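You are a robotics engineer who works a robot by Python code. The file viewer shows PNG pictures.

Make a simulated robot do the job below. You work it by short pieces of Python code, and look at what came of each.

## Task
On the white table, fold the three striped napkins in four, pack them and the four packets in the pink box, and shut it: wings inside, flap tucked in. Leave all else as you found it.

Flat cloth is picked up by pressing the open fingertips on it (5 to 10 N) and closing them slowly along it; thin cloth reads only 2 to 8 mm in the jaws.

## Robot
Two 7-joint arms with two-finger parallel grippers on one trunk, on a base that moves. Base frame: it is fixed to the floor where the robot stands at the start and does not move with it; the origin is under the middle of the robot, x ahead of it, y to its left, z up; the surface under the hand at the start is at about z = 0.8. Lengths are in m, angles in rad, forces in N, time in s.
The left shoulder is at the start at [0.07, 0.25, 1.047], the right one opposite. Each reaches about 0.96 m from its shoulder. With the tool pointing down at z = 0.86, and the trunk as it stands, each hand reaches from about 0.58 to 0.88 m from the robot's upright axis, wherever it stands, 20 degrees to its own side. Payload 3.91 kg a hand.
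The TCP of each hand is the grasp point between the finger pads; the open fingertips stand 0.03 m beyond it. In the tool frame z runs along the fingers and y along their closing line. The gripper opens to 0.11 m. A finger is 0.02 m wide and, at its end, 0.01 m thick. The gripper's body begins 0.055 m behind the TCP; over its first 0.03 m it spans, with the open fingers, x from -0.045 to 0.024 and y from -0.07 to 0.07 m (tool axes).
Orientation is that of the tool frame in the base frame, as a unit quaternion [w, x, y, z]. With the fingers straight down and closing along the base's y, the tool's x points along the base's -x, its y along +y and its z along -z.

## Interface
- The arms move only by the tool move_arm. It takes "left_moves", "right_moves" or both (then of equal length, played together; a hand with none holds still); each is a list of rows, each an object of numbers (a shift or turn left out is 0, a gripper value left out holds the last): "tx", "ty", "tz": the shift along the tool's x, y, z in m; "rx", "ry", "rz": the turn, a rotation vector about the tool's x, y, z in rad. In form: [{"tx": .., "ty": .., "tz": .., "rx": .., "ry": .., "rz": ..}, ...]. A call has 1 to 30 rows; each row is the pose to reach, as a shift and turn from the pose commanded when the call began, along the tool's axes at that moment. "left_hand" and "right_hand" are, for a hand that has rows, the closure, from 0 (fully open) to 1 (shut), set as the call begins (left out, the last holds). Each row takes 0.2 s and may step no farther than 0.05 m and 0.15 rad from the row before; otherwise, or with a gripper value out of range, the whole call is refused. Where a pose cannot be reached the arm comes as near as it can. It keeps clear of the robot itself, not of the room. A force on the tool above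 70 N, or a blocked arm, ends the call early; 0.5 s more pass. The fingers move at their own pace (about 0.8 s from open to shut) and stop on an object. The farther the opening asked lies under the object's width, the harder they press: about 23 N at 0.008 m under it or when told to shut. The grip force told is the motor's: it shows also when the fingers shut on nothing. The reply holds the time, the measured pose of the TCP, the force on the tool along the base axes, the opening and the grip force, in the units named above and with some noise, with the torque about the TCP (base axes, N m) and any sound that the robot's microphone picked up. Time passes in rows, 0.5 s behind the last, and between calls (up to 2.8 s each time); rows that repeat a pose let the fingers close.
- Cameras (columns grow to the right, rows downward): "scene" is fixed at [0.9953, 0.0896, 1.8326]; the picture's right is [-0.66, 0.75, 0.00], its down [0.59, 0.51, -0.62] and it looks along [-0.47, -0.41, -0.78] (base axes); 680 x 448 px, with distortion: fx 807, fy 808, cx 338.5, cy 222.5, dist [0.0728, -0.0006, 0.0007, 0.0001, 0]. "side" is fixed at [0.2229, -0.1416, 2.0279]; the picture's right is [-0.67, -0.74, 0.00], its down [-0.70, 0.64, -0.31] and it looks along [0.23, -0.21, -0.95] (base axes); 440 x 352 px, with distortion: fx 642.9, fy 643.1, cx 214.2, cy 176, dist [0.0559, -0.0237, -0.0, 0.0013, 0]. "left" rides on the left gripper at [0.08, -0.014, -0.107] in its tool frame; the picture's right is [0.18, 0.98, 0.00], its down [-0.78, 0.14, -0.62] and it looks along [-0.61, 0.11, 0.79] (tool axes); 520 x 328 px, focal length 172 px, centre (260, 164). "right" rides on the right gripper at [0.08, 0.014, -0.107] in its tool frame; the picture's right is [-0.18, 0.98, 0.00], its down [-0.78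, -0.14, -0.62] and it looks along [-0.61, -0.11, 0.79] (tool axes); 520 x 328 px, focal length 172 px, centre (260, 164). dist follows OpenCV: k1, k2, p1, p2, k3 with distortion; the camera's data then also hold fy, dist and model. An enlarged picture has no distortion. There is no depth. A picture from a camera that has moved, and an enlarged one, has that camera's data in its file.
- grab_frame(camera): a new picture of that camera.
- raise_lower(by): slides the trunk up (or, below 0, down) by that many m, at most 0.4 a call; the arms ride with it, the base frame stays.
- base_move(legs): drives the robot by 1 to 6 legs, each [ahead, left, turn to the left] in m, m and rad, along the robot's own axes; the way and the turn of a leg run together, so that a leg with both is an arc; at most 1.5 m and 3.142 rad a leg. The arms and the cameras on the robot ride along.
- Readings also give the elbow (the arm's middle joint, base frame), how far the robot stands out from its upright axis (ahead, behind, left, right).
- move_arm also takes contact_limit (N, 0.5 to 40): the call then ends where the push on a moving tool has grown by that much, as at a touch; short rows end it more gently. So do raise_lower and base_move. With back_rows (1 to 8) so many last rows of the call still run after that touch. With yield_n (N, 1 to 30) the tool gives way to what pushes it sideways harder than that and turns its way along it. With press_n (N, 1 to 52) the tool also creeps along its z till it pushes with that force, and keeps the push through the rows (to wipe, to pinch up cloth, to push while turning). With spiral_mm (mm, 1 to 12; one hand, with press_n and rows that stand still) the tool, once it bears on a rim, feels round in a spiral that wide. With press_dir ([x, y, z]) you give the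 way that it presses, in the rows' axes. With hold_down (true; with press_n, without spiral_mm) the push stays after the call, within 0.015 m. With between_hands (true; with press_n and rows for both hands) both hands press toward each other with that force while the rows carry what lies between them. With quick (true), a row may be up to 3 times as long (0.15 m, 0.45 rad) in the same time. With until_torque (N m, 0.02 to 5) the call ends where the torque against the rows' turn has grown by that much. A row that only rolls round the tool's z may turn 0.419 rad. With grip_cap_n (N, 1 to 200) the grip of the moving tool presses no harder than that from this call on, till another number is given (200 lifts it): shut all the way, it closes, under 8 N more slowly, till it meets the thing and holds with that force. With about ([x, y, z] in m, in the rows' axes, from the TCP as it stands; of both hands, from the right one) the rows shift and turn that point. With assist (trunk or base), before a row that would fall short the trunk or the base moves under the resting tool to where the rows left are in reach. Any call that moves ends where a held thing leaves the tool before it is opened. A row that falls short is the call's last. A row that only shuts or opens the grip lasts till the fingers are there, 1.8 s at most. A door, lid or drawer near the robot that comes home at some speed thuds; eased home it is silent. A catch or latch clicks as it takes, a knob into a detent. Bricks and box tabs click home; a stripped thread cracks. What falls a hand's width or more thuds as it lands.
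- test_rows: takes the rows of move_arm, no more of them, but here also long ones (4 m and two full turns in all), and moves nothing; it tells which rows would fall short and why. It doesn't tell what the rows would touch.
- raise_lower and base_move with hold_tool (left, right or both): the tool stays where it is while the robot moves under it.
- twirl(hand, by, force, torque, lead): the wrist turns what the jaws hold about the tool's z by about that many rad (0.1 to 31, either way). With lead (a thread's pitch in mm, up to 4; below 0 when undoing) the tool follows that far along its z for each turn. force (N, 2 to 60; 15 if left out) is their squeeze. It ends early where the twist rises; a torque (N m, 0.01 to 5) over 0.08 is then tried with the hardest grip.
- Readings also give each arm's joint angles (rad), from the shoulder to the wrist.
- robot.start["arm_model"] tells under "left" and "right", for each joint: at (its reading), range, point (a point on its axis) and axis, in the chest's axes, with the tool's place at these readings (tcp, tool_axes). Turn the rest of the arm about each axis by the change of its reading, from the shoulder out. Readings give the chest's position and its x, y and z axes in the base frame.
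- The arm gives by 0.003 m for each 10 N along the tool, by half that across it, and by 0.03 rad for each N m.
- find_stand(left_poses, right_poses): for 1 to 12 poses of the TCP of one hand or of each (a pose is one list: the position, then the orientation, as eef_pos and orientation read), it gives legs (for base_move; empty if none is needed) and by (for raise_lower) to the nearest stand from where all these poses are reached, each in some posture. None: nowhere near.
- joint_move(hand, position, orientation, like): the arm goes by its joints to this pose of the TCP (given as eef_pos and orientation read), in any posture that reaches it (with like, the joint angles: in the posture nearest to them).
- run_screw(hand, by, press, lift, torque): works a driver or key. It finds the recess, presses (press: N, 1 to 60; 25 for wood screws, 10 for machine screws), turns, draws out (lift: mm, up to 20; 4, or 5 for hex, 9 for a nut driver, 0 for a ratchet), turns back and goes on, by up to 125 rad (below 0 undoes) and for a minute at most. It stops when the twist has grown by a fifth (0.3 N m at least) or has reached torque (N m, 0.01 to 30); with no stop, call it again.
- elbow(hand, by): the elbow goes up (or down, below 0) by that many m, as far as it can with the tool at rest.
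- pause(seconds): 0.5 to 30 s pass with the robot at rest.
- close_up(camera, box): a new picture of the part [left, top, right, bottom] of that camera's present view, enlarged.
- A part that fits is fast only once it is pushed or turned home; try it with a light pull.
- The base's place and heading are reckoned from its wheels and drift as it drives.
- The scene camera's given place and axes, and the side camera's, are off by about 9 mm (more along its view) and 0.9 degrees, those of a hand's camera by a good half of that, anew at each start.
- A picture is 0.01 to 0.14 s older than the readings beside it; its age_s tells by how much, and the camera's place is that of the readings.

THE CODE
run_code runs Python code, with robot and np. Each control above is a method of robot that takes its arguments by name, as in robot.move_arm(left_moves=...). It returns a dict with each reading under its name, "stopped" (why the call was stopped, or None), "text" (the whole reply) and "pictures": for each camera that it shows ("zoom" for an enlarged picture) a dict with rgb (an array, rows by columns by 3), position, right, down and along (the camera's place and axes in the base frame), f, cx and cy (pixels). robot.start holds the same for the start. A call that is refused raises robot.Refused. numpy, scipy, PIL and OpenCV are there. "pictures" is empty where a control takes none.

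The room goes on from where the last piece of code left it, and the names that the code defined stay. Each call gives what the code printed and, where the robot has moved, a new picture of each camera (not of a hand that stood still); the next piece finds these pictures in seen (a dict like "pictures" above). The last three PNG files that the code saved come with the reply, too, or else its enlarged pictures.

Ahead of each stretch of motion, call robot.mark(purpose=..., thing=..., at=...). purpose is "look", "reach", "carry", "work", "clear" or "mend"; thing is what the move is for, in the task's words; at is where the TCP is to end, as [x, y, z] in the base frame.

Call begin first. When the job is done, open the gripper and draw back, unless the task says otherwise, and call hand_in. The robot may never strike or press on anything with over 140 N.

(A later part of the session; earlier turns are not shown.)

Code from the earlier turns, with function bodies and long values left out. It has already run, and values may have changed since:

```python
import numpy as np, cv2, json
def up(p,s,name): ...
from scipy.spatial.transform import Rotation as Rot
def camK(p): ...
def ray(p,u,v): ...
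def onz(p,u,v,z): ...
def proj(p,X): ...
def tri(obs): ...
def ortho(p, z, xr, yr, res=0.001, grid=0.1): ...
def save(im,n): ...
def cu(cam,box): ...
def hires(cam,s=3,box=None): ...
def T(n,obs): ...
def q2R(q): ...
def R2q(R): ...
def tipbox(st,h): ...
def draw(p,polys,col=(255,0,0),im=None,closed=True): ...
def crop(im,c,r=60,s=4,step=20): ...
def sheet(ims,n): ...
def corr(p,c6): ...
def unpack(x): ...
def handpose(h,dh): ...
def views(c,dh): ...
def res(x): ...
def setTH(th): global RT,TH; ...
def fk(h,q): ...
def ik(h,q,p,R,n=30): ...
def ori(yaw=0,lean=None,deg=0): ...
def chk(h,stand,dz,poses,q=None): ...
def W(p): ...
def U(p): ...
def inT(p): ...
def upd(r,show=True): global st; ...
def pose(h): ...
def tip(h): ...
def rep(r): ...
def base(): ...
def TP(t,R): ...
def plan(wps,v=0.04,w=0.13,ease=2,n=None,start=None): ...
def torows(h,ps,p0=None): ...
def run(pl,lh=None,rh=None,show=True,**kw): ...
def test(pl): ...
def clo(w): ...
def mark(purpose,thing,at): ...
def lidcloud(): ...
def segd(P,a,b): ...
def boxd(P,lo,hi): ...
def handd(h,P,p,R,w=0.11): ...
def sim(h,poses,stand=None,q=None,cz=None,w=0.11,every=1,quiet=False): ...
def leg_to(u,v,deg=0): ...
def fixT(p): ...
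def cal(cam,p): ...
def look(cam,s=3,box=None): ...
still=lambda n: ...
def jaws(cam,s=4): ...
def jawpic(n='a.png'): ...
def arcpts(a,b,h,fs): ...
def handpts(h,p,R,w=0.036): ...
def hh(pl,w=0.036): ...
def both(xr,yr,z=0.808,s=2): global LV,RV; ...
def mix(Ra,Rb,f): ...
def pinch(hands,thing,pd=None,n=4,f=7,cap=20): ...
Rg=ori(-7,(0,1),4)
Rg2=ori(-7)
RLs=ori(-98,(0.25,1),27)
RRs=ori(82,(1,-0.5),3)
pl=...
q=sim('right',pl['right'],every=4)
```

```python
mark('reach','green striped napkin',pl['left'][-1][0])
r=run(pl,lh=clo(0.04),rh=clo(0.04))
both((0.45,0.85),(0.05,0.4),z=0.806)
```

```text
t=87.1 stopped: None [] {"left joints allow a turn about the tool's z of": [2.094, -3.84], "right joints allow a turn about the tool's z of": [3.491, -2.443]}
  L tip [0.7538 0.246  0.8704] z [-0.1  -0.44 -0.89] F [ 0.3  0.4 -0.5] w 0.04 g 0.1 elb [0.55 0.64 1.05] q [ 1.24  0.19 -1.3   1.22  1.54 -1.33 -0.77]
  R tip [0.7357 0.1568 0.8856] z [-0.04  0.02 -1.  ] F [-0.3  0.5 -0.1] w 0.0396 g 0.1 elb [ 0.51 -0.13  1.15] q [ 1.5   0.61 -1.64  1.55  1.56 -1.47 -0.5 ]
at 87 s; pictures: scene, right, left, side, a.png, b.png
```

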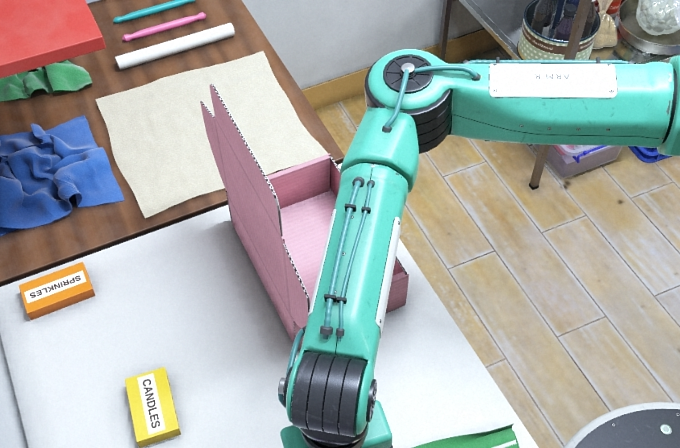

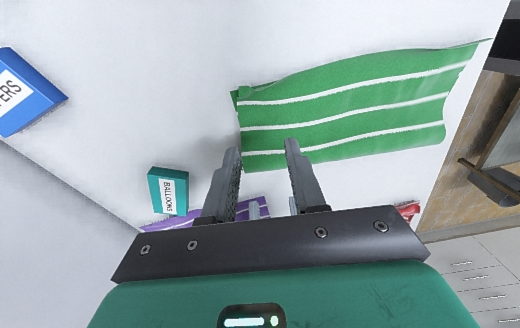

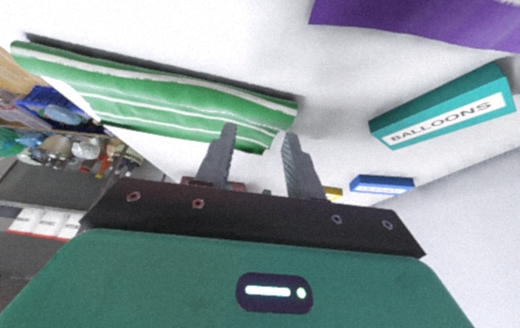

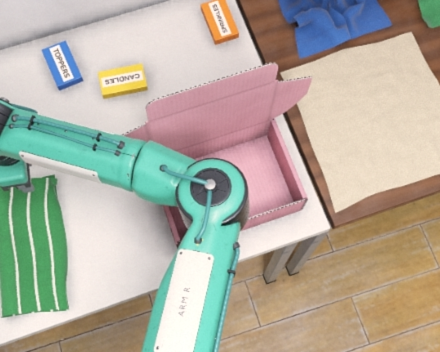

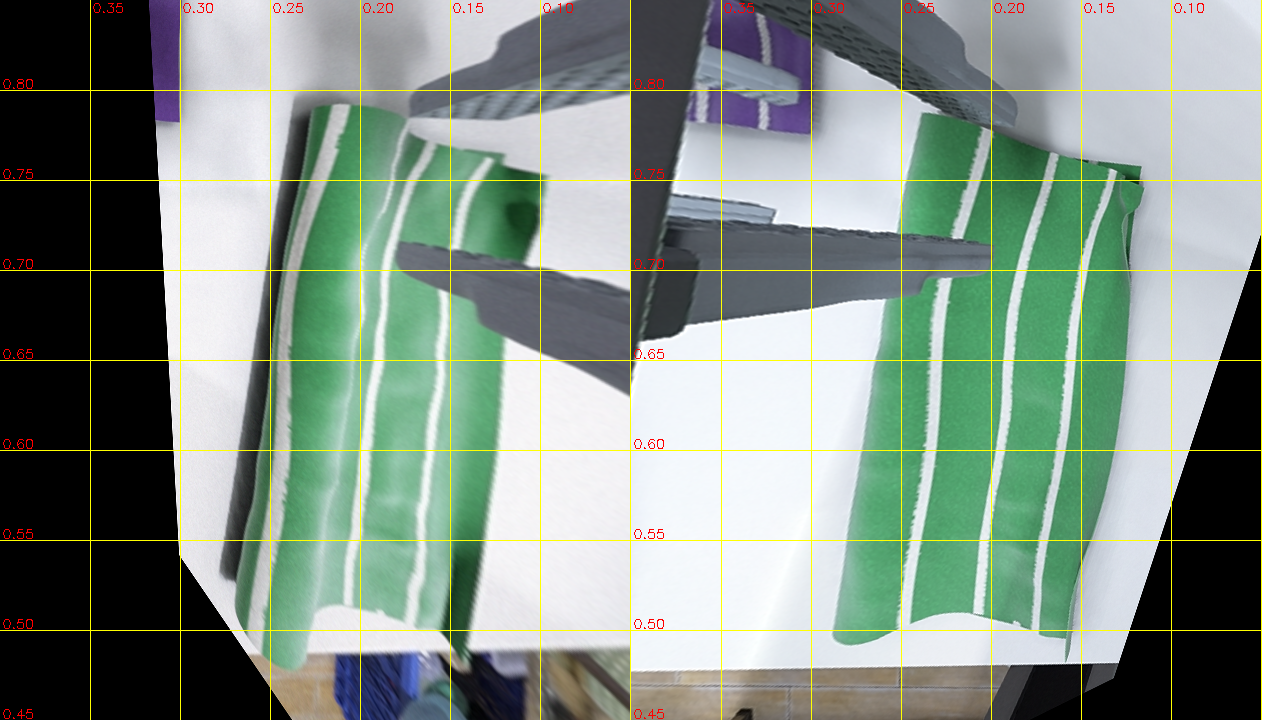

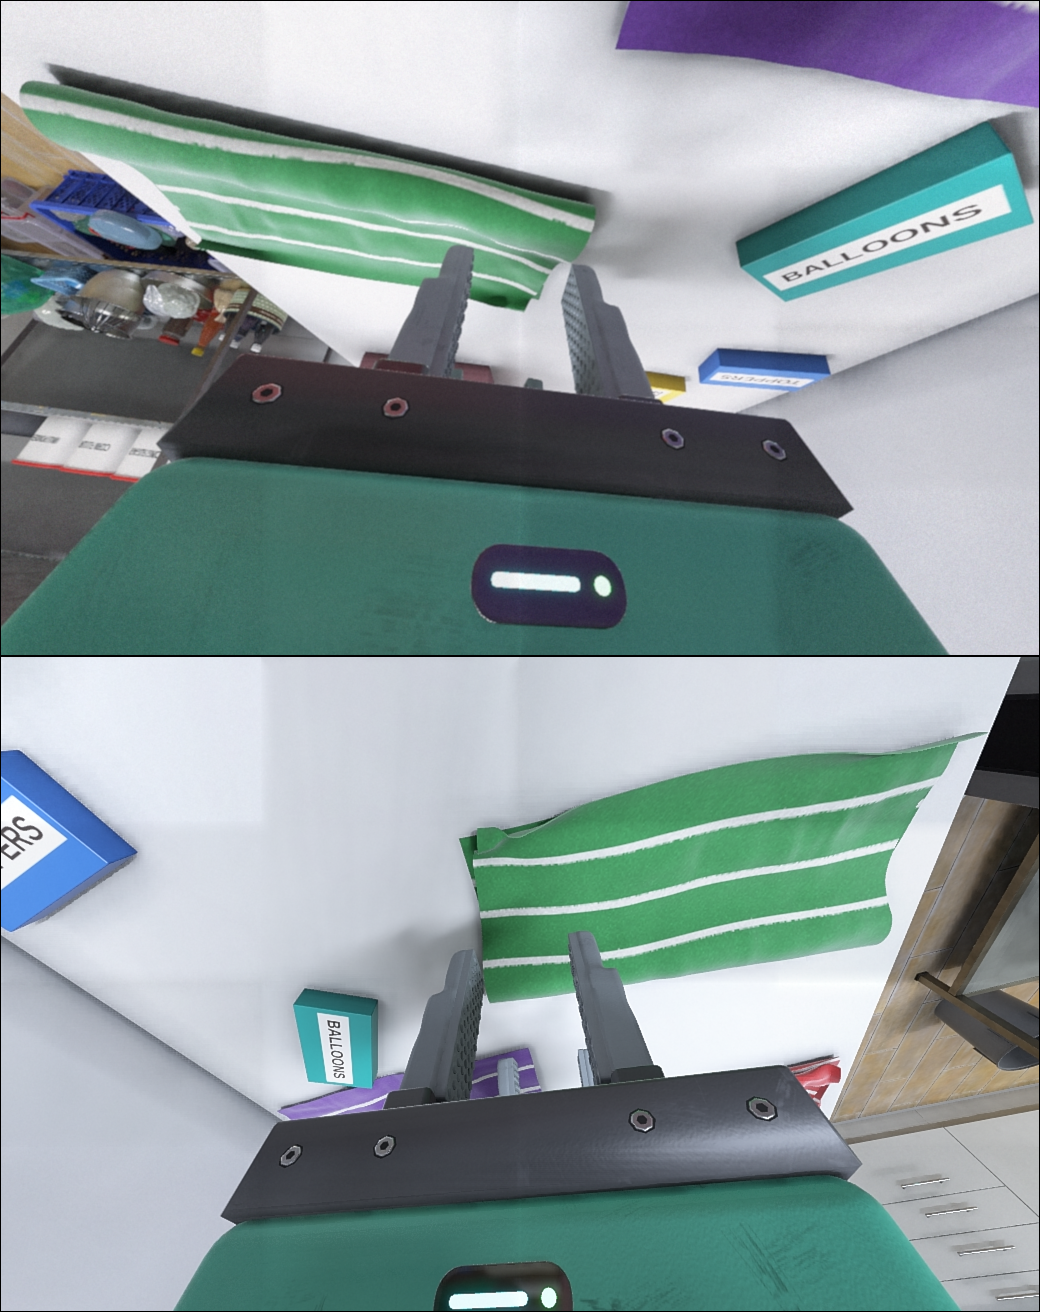

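```python
RLs=ori(-102,(0.3,1),27);RRs=ori(78,(1,-0.5),3)
pl=plan({'left':[TP((0.772,0.228,0.84),RLs),TP((0.773,0.224,0.812),RLs)],'right':[TP((0.743,0.148,0.84),RRs),TP((0.744,0.149,0.806),RRs)]},v=0.03,ease=1)
print(hh(pl)); test(pl); sim('right',pl['right'],every=9)
mark('reach','green striped napkin',pl['left'][-1][0])
r=run(pl,lh=clo(0.04),rh=clo(0.04))
r=pinch(['left','right'],'green striped napkin',pd=[0.25,0,0.968])
jawpic()
```

```text
[0.04  0.038 0.036 0.035]
4 rows; every row is in reach
r [0.739 0.153 0.873] err 0.000 arm 0.060 hand 0.047 [ 1.47  0.61 -1.65  1.53  1.55 -1.44 -0.49] elb [ 0.51 -0.13  1.14]
r [0.744 0.149 0.806] err 0.000 arm 0.026 hand 0.045 [ 1.39  0.58 -1.68  1.46  1.49 -1.35 -0.48] elb [ 0.51 -0.12  1.11]
t=88.9 stopped: None [] {"left joints allow a turn about the tool's z of": [1.92, -4.014], "right joints allow a turn about the tool's z of": [3.491, -2.443]}
  L tip [0.7733 0.2234 0.8122] z [-0.14 -0.44 -0.89] F [ 0.6  0.7 -0.1] w 0.04 g 0.1 elb [0.54 0.59 1.03] q [ 1.18  0.07 -1.3   0.98  1.53 -1.29 -0.98]
  R tip [0.7436 0.1488 0.8053] z [-0.05  0.03 -1.  ] F [-0.3  0.3 -0.1] w 0.0396 g 0.0 elb [ 0.51 -0.12  1.11] q [ 1.38  0.59 -1.66  1.46  1.48 -1.37 -0.48]
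t=90.0 stopped: None [] {'left_mean force': [1.31, 0.31, 2.78], 'right_mean force': [-0.04, 0.37, 3.8], "left joints allow a turn about the tool's z of": [1.92, -4.014], "right joints allow a turn about the tool's z of": [3.491, -2.443]}
  L tip [0.7733 0.2218 0.8082] z [-0.13 -0.44 -0.89] F [1.5 1.7 6.7] w 0.0404 g 0.7 elb [0.54 0.59 1.03] q [ 1.18  0.07 -1.3   0.97  1.53 -1.28 -0.99]
  R tip [0.7433 0.1478 0.8018] z [-0.04  0.02 -1.  ] F [-1.1 -0.3  8.3] w 0.0396 g 0.0 elb [ 0.51 -0.13  1.11] q [ 1.37  0.59 -1.66  1.46  1.47 -1.36 -0.48]
t=92.2 stopped: None [] {'left_mean force': [-0.06, 1.44, 7.04], 'right_mean force': [0.05, 0.46, 7.3], "left joints allow a turn about the tool's z of": [1.92, -4.014], "right joints allow a turn about the tool's z of": [3.491, -2.443]}
  L tip [0.773  0.2213 0.8084] z [-0.14 -0.44 -0.89] F [-0.5  2.1  7.3] w 0.0092 g 18.6 elb [0.54 0.59 1.03] q [ 1.18  0.06 -1.3   0.96  1.53 -1.29 -1.  ]
  R tip [0.7426 0.148  0.8013] z [-0.04  0.02 -1.  ] F [0.4 1.2 7.2] w 0.0036 g 23.4 elb [ 0.51 -0.12  1.11] q [ 1.37  0.59 -1.66  1.45  1.47 -1.36 -0.48]
at 92 s; pictures: scene, right, left, side, a.png
```

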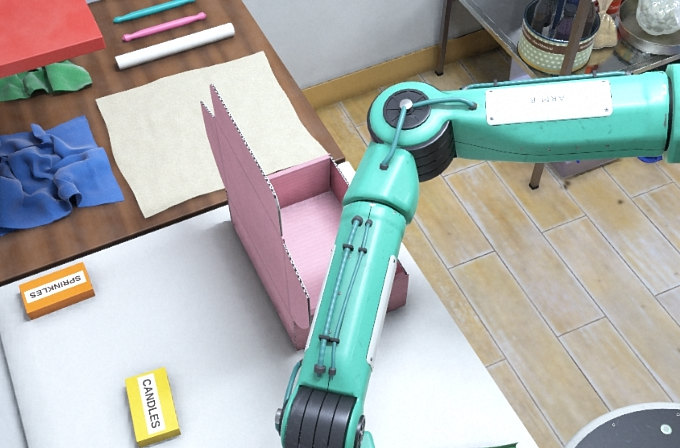

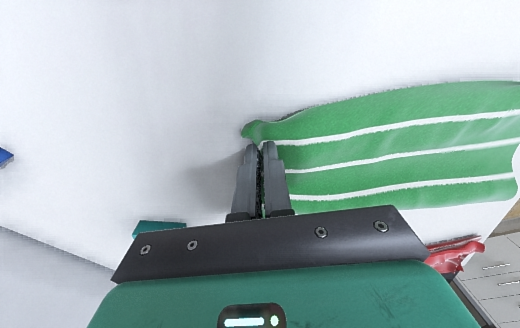

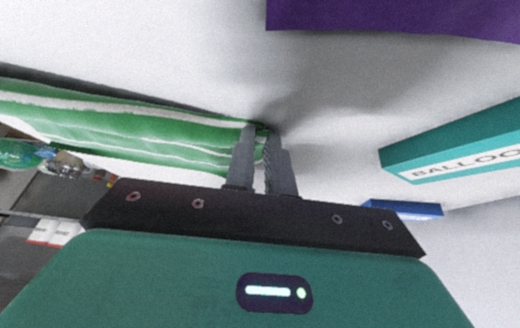

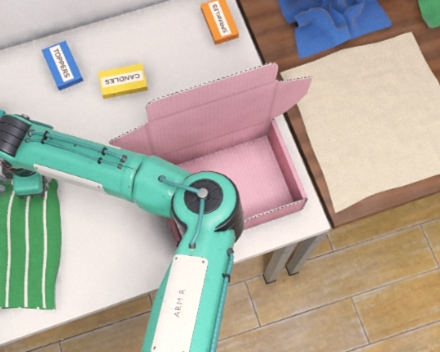

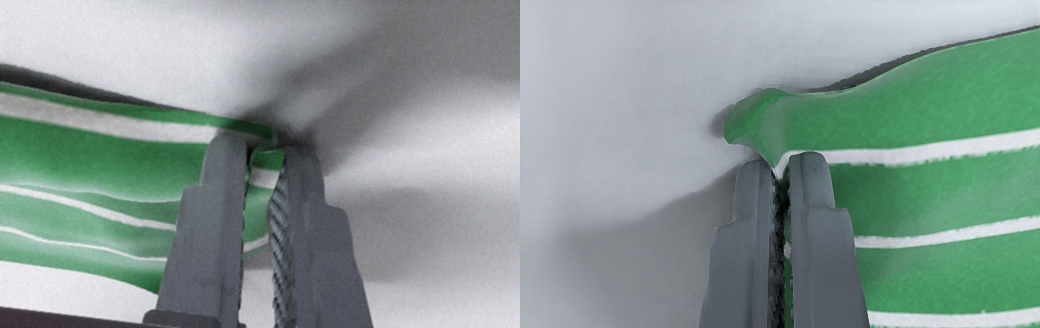

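```python
DV=look('side',4,[0,150,110,330]); RV=look('right',2)
xr=(0.45,0.85);yr=(0.05,0.4)
save(np.hstack([ortho(DV,0.806,xr,yr,0.0006,0.05),ortho(RV,0.803,xr,yr,0.0006,0.05)]),'a.png')
```

```text
at 92 s; pictures: a.png
```

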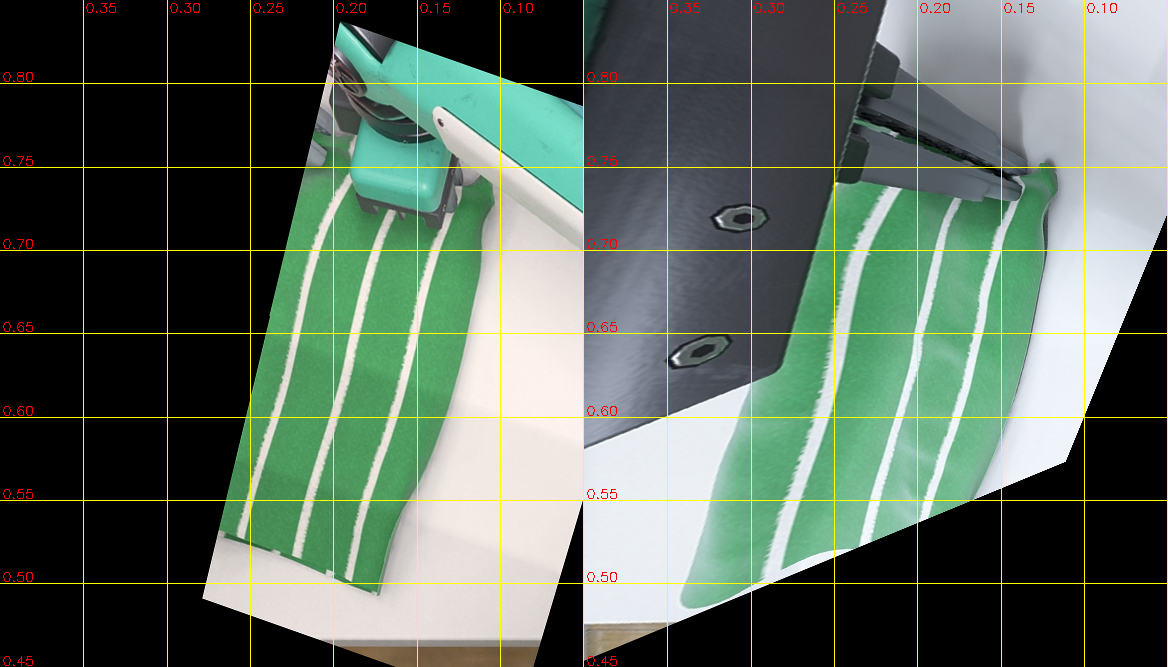

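```python
def leanto(R,d,deg):
    d=np.array([d[0],d[1],0.]);d/=np.linalg.norm(d)
    return Rot.from_rotvec(np.cross([0,0,1],d)*np.radians(deg)).as_matrix()@R
dS=np.array([-0.975,0.223,0]); aL,aR=tip('left'),tip('right'); RL0,RR0=RLs,RRs
def foldpl(path,v=0.022):
    return plan({h:[TP(a+dS*s+[0,0,hz],leanto(R,dS,g)) for s,hz,g in path] for h,a,R in(('left',aL,RL0),('right',aR,RR0))},v=v,ease=1)
pl=foldpl([(0.02,0.04,0),(0.055,0.08,4),(0.11,0.098,10),(0.16,0.085,18),(0.192,0.056,25)])
print(hh(pl,0.01)); test(pl); sim('right',pl['right'],every=4,w=.01)
mark('work','green striped napkin',pl['left'][-1][0])
r=run(pl); both((0.44,0.74),(0.1,0.4),z=0.805); jawpic('c.png')
```

```text
[0.035 0.035 0.035 0.035 0.034 0.034 0.034 0.034 0.033 0.033 0.033 0.032 0.032 0.032]
14 rows; every row is in reach
r [0.739 0.149 0.811] err 0.000 arm 0.029 hand 0.043 [ 1.38  0.6  -1.66  1.48  1.48 -1.37 -0.47] elb [ 0.51 -0.13  1.11]
r [0.696 0.159 0.877] err 0.000 arm 0.082 hand 0.062 [ 1.46  0.68 -1.64  1.73  1.47 -1.44 -0.3 ] elb [ 0.5  -0.15  1.14]
r [0.625 0.175 0.899] err 0.000 arm 0.132 hand 0.139 [ 1.5   0.73 -1.66  2.06  1.31 -1.46 -0.02] elb [ 0.48 -0.17  1.15]
r [0.561 0.189 0.865] err 0.000 arm 0.150 hand 0.193 [ 1.43  0.7  -1.78  2.31  0.95 -1.52  0.31] elb [ 0.49 -0.16  1.13]
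r [0.555 0.191 0.857] err 0.000 arm 0.148 hand 0.192 [ 1.42  0.69 -1.8   2.32  0.89 -1.54  0.34] elb [ 0.49 -0.16  1.12]
t=96.1 stopped: None [] {"left joints allow a turn about the tool's z of": [4.363, -4.189], "right joints allow a turn about the tool's z of": [3.142, -3.84]}
  L tip [0.5855 0.2641 0.859 ] z [ 0.24 -0.52 -0.82] F [ 1.2  0.7 -0.3] w 0.0088 g 18.3 elb [0.49 0.75 1.  ] q [ 1.07  0.47 -1.41  2.05  0.9  -1.14 -0.34]
  R tip [0.5561 0.1886 0.8539] z [ 0.36 -0.07 -0.93] F [ 0.3 -0.1 -0.6] w 0.0036 g 22.3 elb [ 0.48 -0.16  1.12] q [ 1.41  0.7  -1.78  2.32  0.89 -1.53  0.32]
at 96 s; pictures: scene, right, left, side, a.png, b.png, c.png
```

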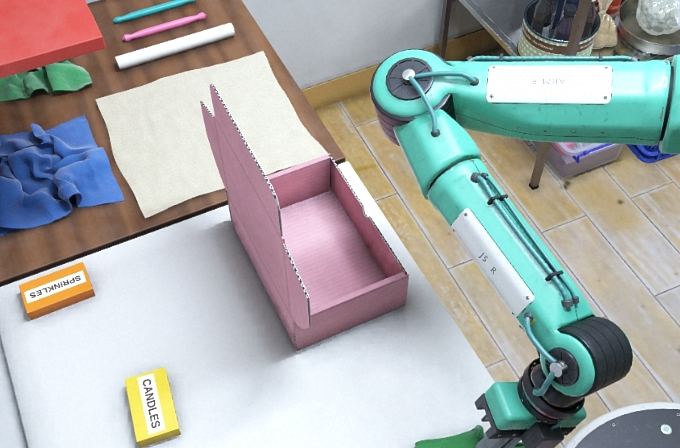

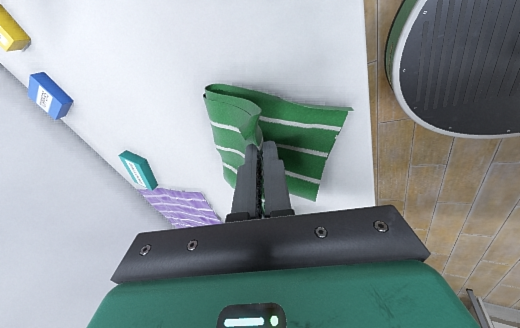

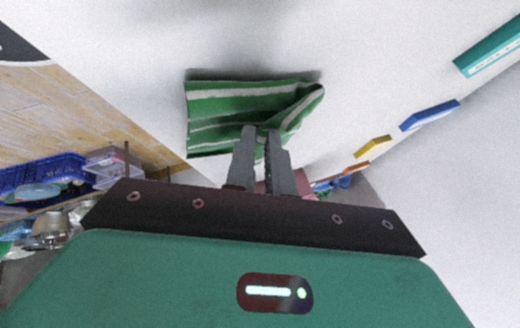

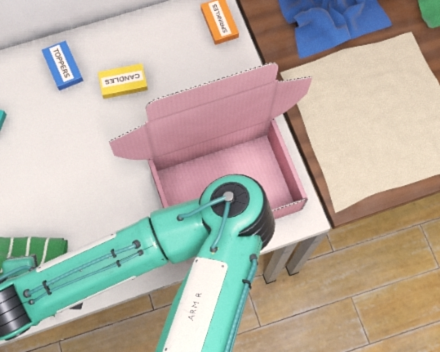

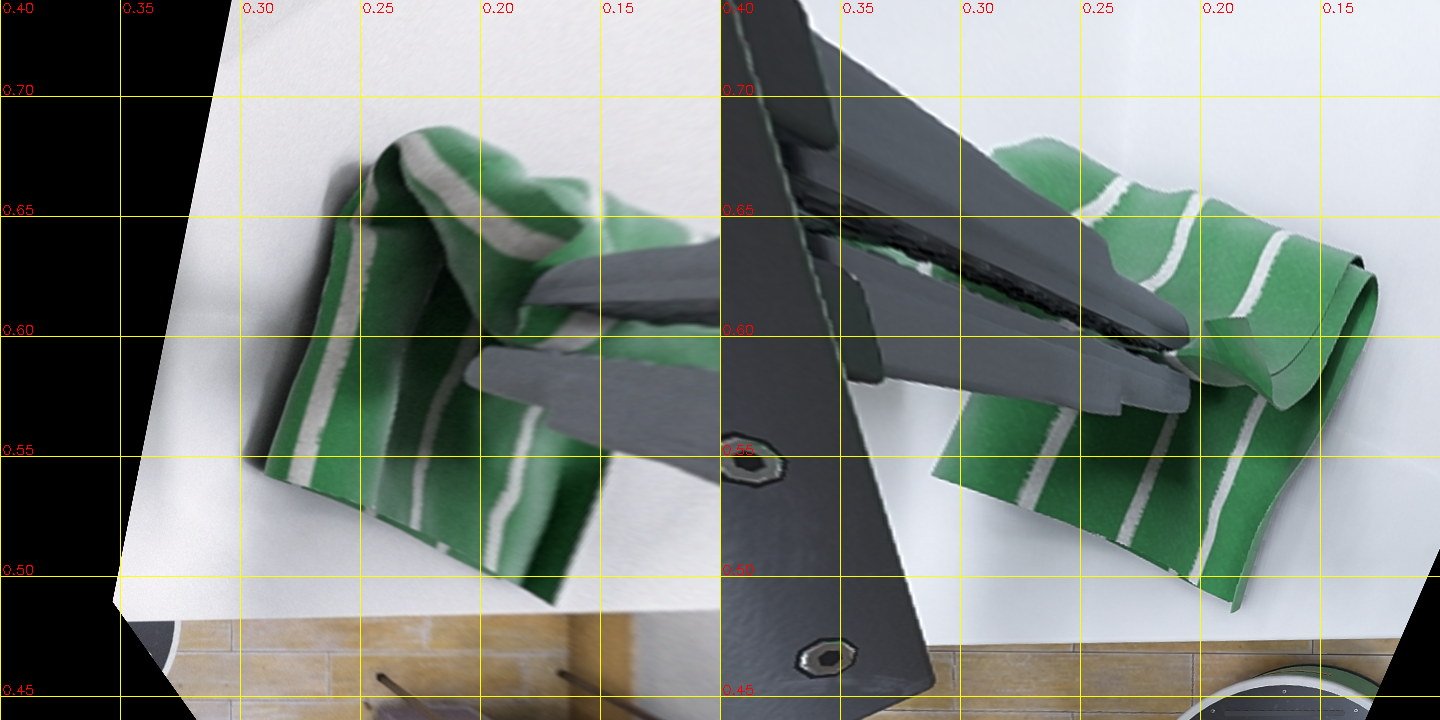

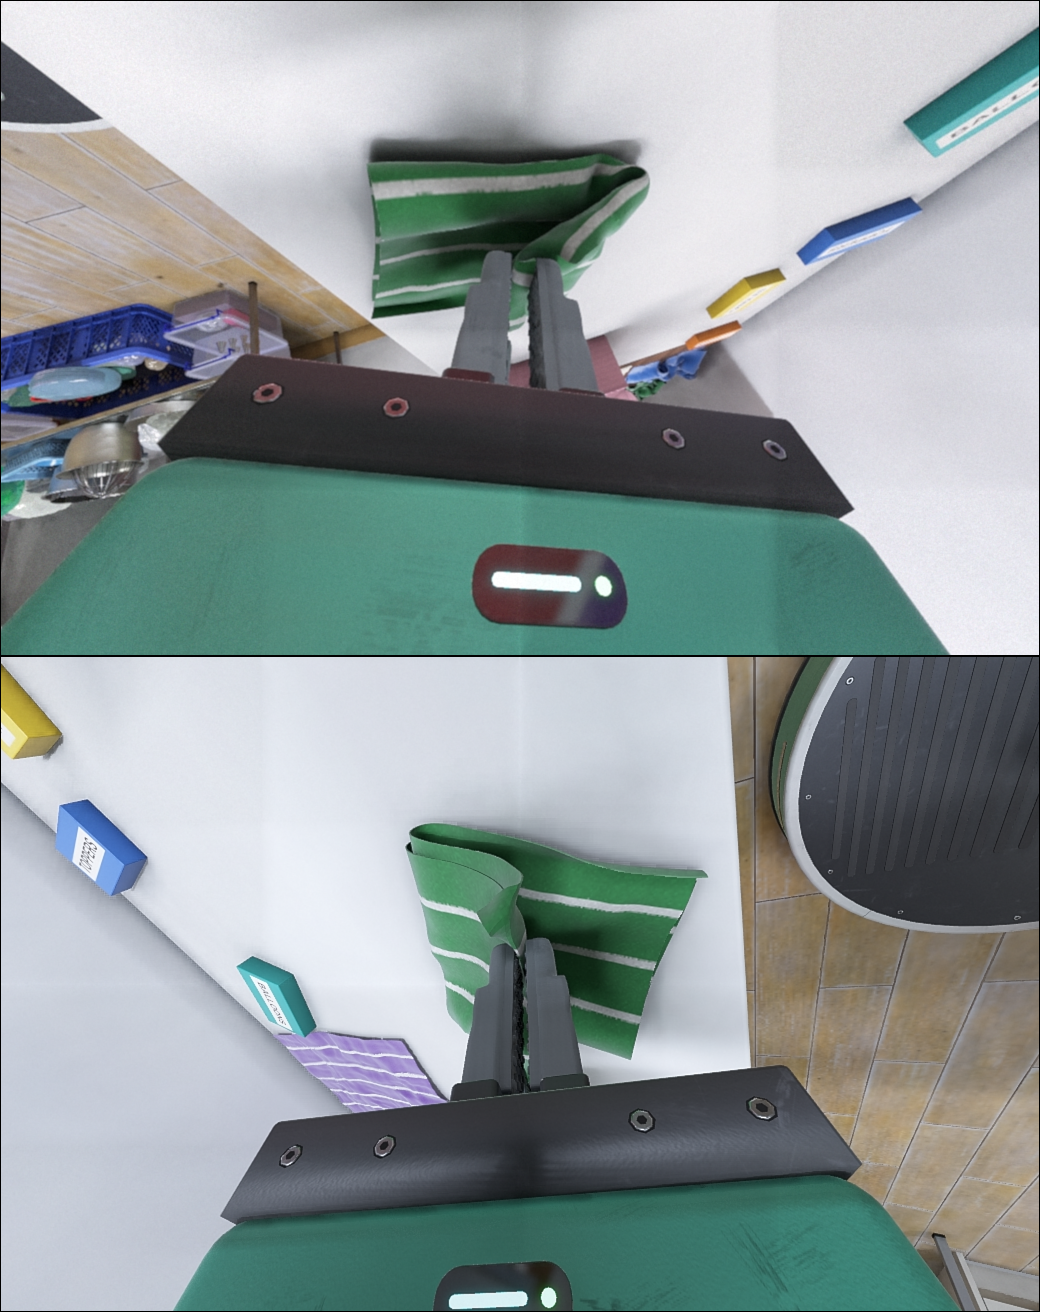

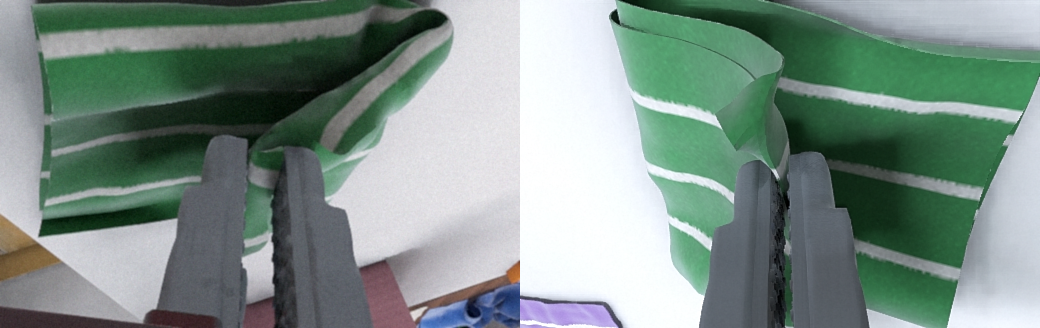

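```python
RLf=leanto(RL0,dS,28);RRf=leanto(RR0,dS,30)
pl=plan({'left':[TP((0.559,0.273,0.832),RLf)],'right':[TP((0.521,0.197,0.825),RRf)]},v=0.02,ease=1); print(hh(pl,0.03)); test(pl)
mark('work','green striped napkin',pl['left'][-1][0])
r=run(pl)
mark('clear','green striped napkin',(0.55,0.3,0.92))
r=upd(robot.move_arm(left_moves=still(1),right_moves=still(1),left_hand=clo(0.03),right_hand=clo(0.03),grip_cap_n=200),False)
both((0.44,0.74),(0.1,0.4),z=0.808); jawpic('c.png')
```

```text
[0.033 0.034 0.034 0.034]
4 rows; every row is in reach
t=97.4 stopped: None [] {"left joints allow a turn about the tool's z of": [4.363, -4.014], "right joints allow a turn about the tool's z of": [3.316, -4.014]}
  L tip [0.559  0.2731 0.8329] z [ 0.28 -0.53 -0.8 ] F [ 1.   0.5 -0.1] w 0.0088 g 18.9 elb [0.47 0.76 0.98] q [ 0.99  0.51 -1.46  2.13  0.73 -1.11 -0.29]
  R tip [0.5208 0.1973 0.8254] z [ 0.45 -0.1  -0.89] F [ 0.5  0.5 -0.2] w 0.0036 g 22.3 elb [ 0.49 -0.14  1.09] q [ 1.33  0.62 -1.89  2.38  0.68 -1.63  0.48]
at 98 s; pictures: scene, right, left, side, a.png, b.png, c.png
```

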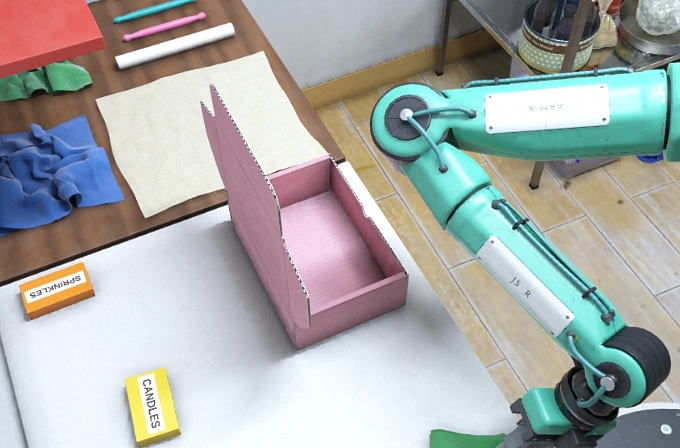

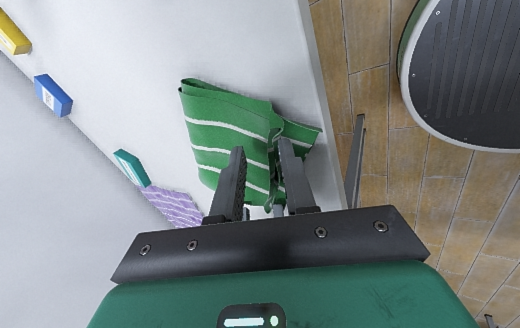

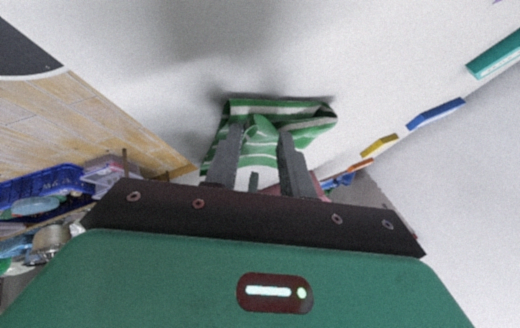

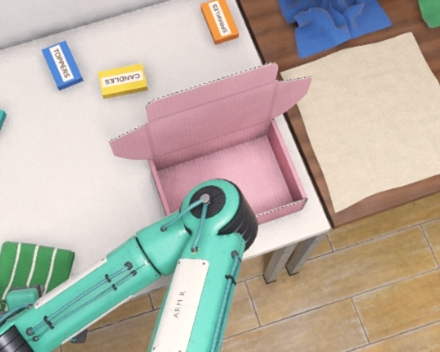

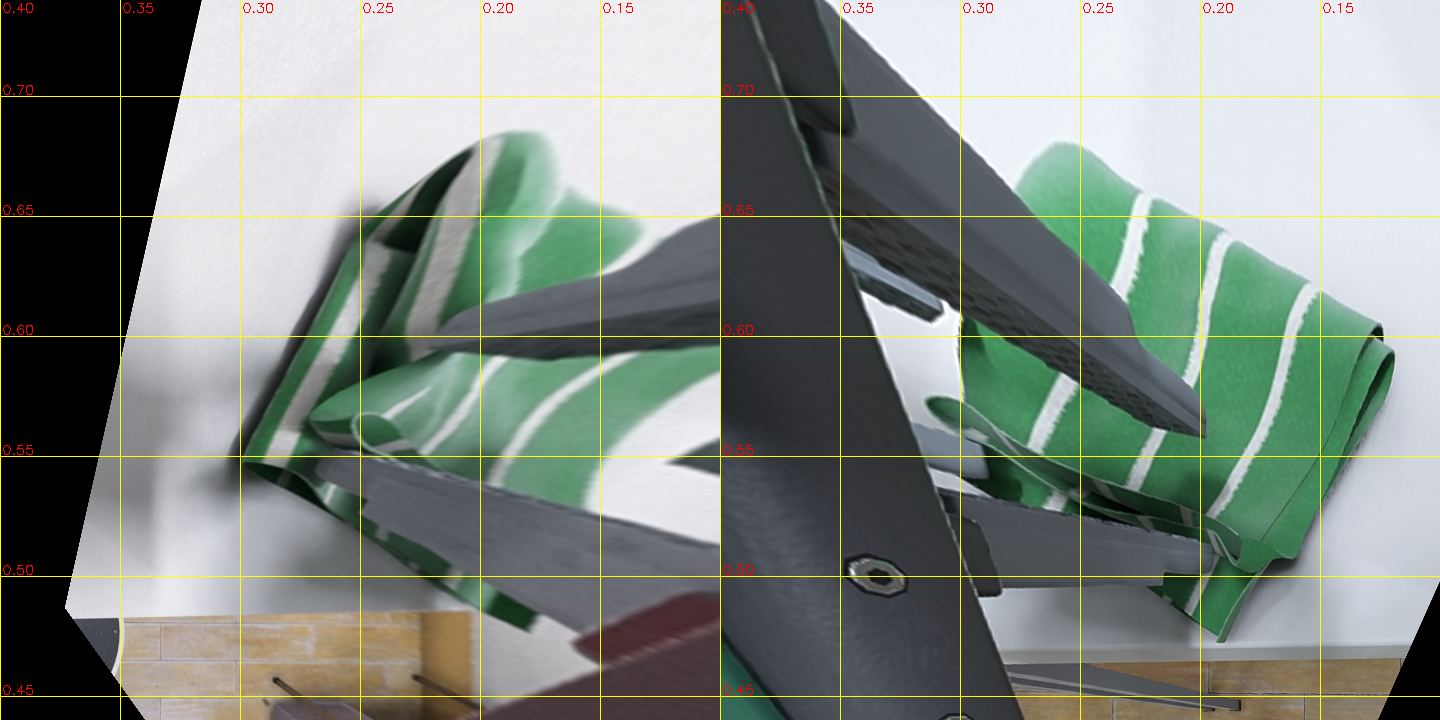

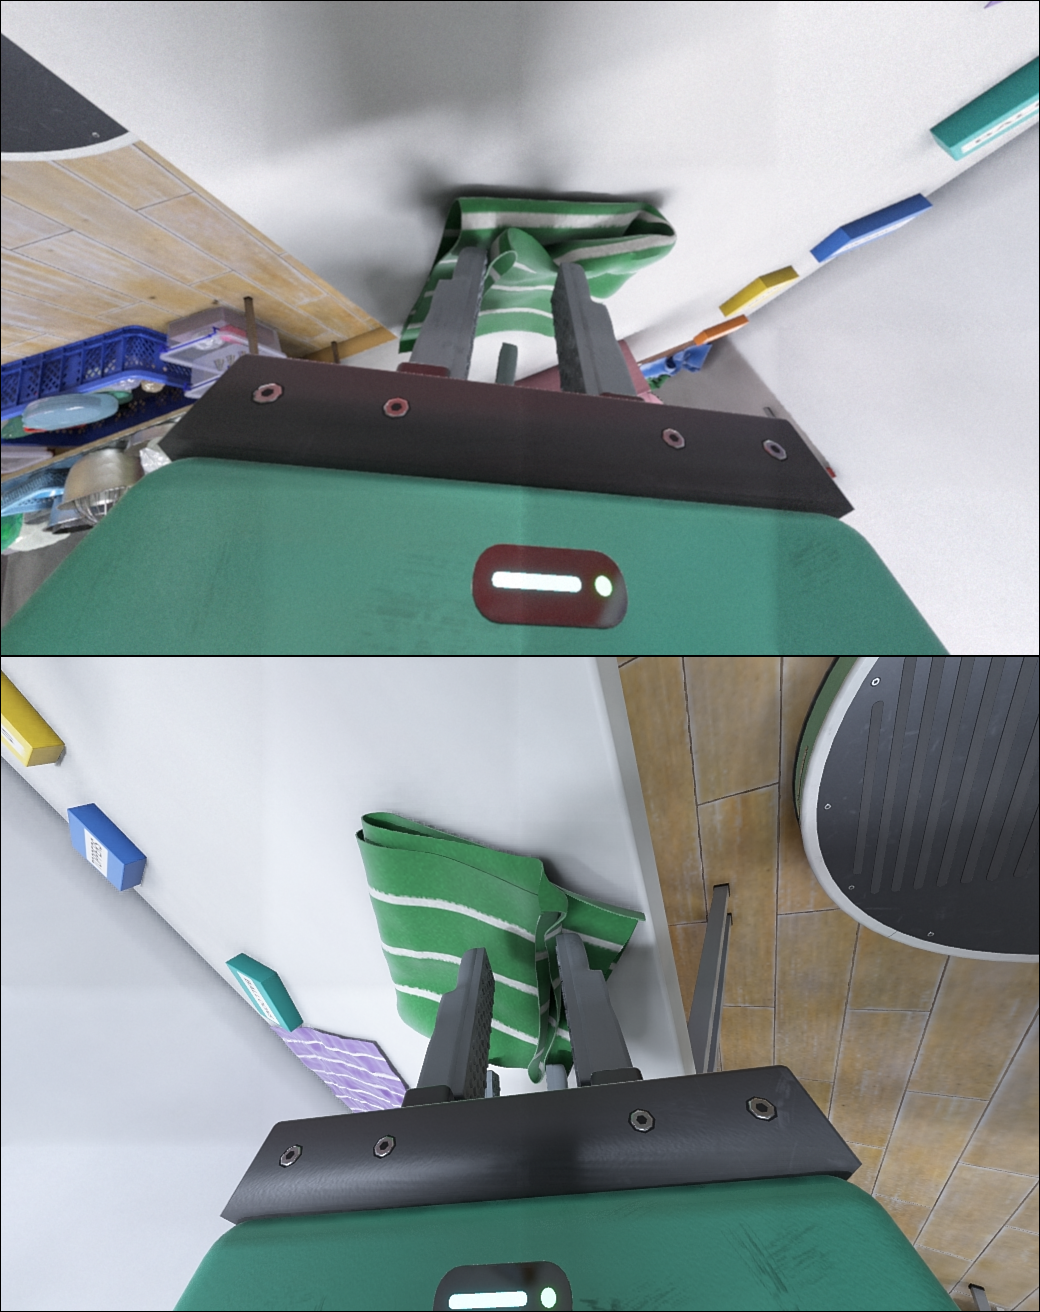

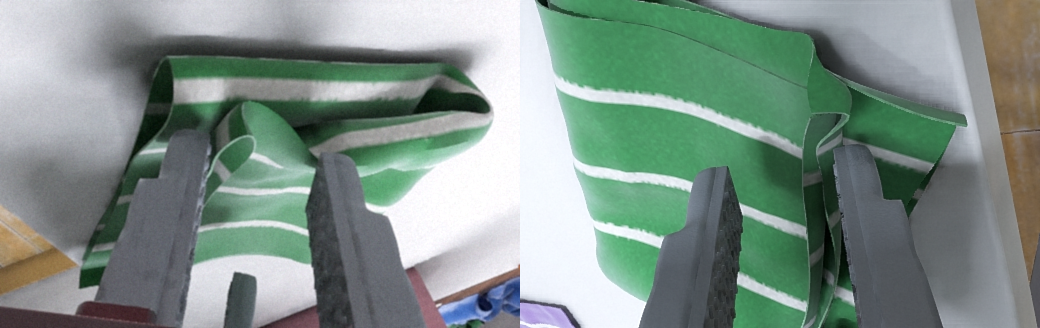

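```python
RLp=ori(-90);RRp=ori(90)
aL,aR=tip('left'),tip('right')
pl=plan({'left':[TP(aL+dS*0.022+[0,0,0.012],RLf),TP(aL+dS*0.02+[0,0.03,0.075],mix(RLf,RLp,.35)),TP((0.66,0.45,0.93),mix(RLf,RLp,.8))],
         'right':[TP(aR+dS*0.022+[0,0,0.012],RRf),TP(aR+dS*0.02+[0,0,0.075],mix(RRf,RRp,.35)),TP((0.63,0.22,0.93),mix(RRf,RRp,.8))]},v=0.035)
print(hh(pl,0.03)); test(pl)
mark('clear','green striped napkin',pl['left'][-1][0])
r=run(pl,show=False)
RV=look('right',3); LV=look('left',2)
save(np.hstack([ortho(p,0.81,(0.44,0.9),(0.1,0.62),0.0007,0.05) for p in(LV,RV)]),'c.png')
pl=plan({'left':[TP((0.77,0.54,0.885),RLp),TP((0.797,0.55,0.85),RLp)],'right':[TP((0.77,0.31,0.885),RRp),TP((0.795,0.324,0.85),RRp)]},ease=1)
test(pl); sim('right',pl['right'],every=9)
mark('reach','purple striped napkin',pl['left'][-1][0])
r=run(pl,lh=clo(0.032),rh=clo(0.032))
both((0.7,1.1),(0.22,0.62),z=0.804)
```

```text
[0.033 0.035 0.038 0.044 0.061 0.079 0.096 0.112 0.128 0.138 0.144]
11 rows; every row is in reach
7 rows; every row is in reach
r [0.645 0.231 0.929] err 0.000 arm 0.118 hand 0.156 [ 1.52  0.58 -1.59  1.92  1.43 -1.53 -0.2 ] elb [ 0.52 -0.12  1.16]
r [0.795 0.324 0.85 ] err 0.000 arm 0.109 hand 0.229 [ 1.42  0.16 -1.61  1.12  1.46 -1.45 -0.61] elb [0.57 0.03 1.12]
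t=103.4 stopped: None [] {"left joints allow a turn about the tool's z of": [2.094, -4.189], "right joints allow a turn about the tool's z of": [3.665, -2.269]}
  L tip [0.7964 0.5513 0.8505] z [ 0.  0. -1.] F [-0.1 -0.2  0.2] w 0.0328 g 0.0 elb [0.5  0.78 1.08] q [ 1.28  0.58 -1.35  1.34  1.31 -1.57 -0.84]
  R tip [0.7959 0.3238 0.8507] z [-0.  0. -1.] F [-0.4 -0.1  0. ] w 0.0324 g 0.0 elb [0.56 0.03 1.12] q [ 1.42  0.17 -1.59  1.12  1.46 -1.46 -0.61]
at 103 s; pictures: scene, right, left, side, c.png, a.png, b.png
```

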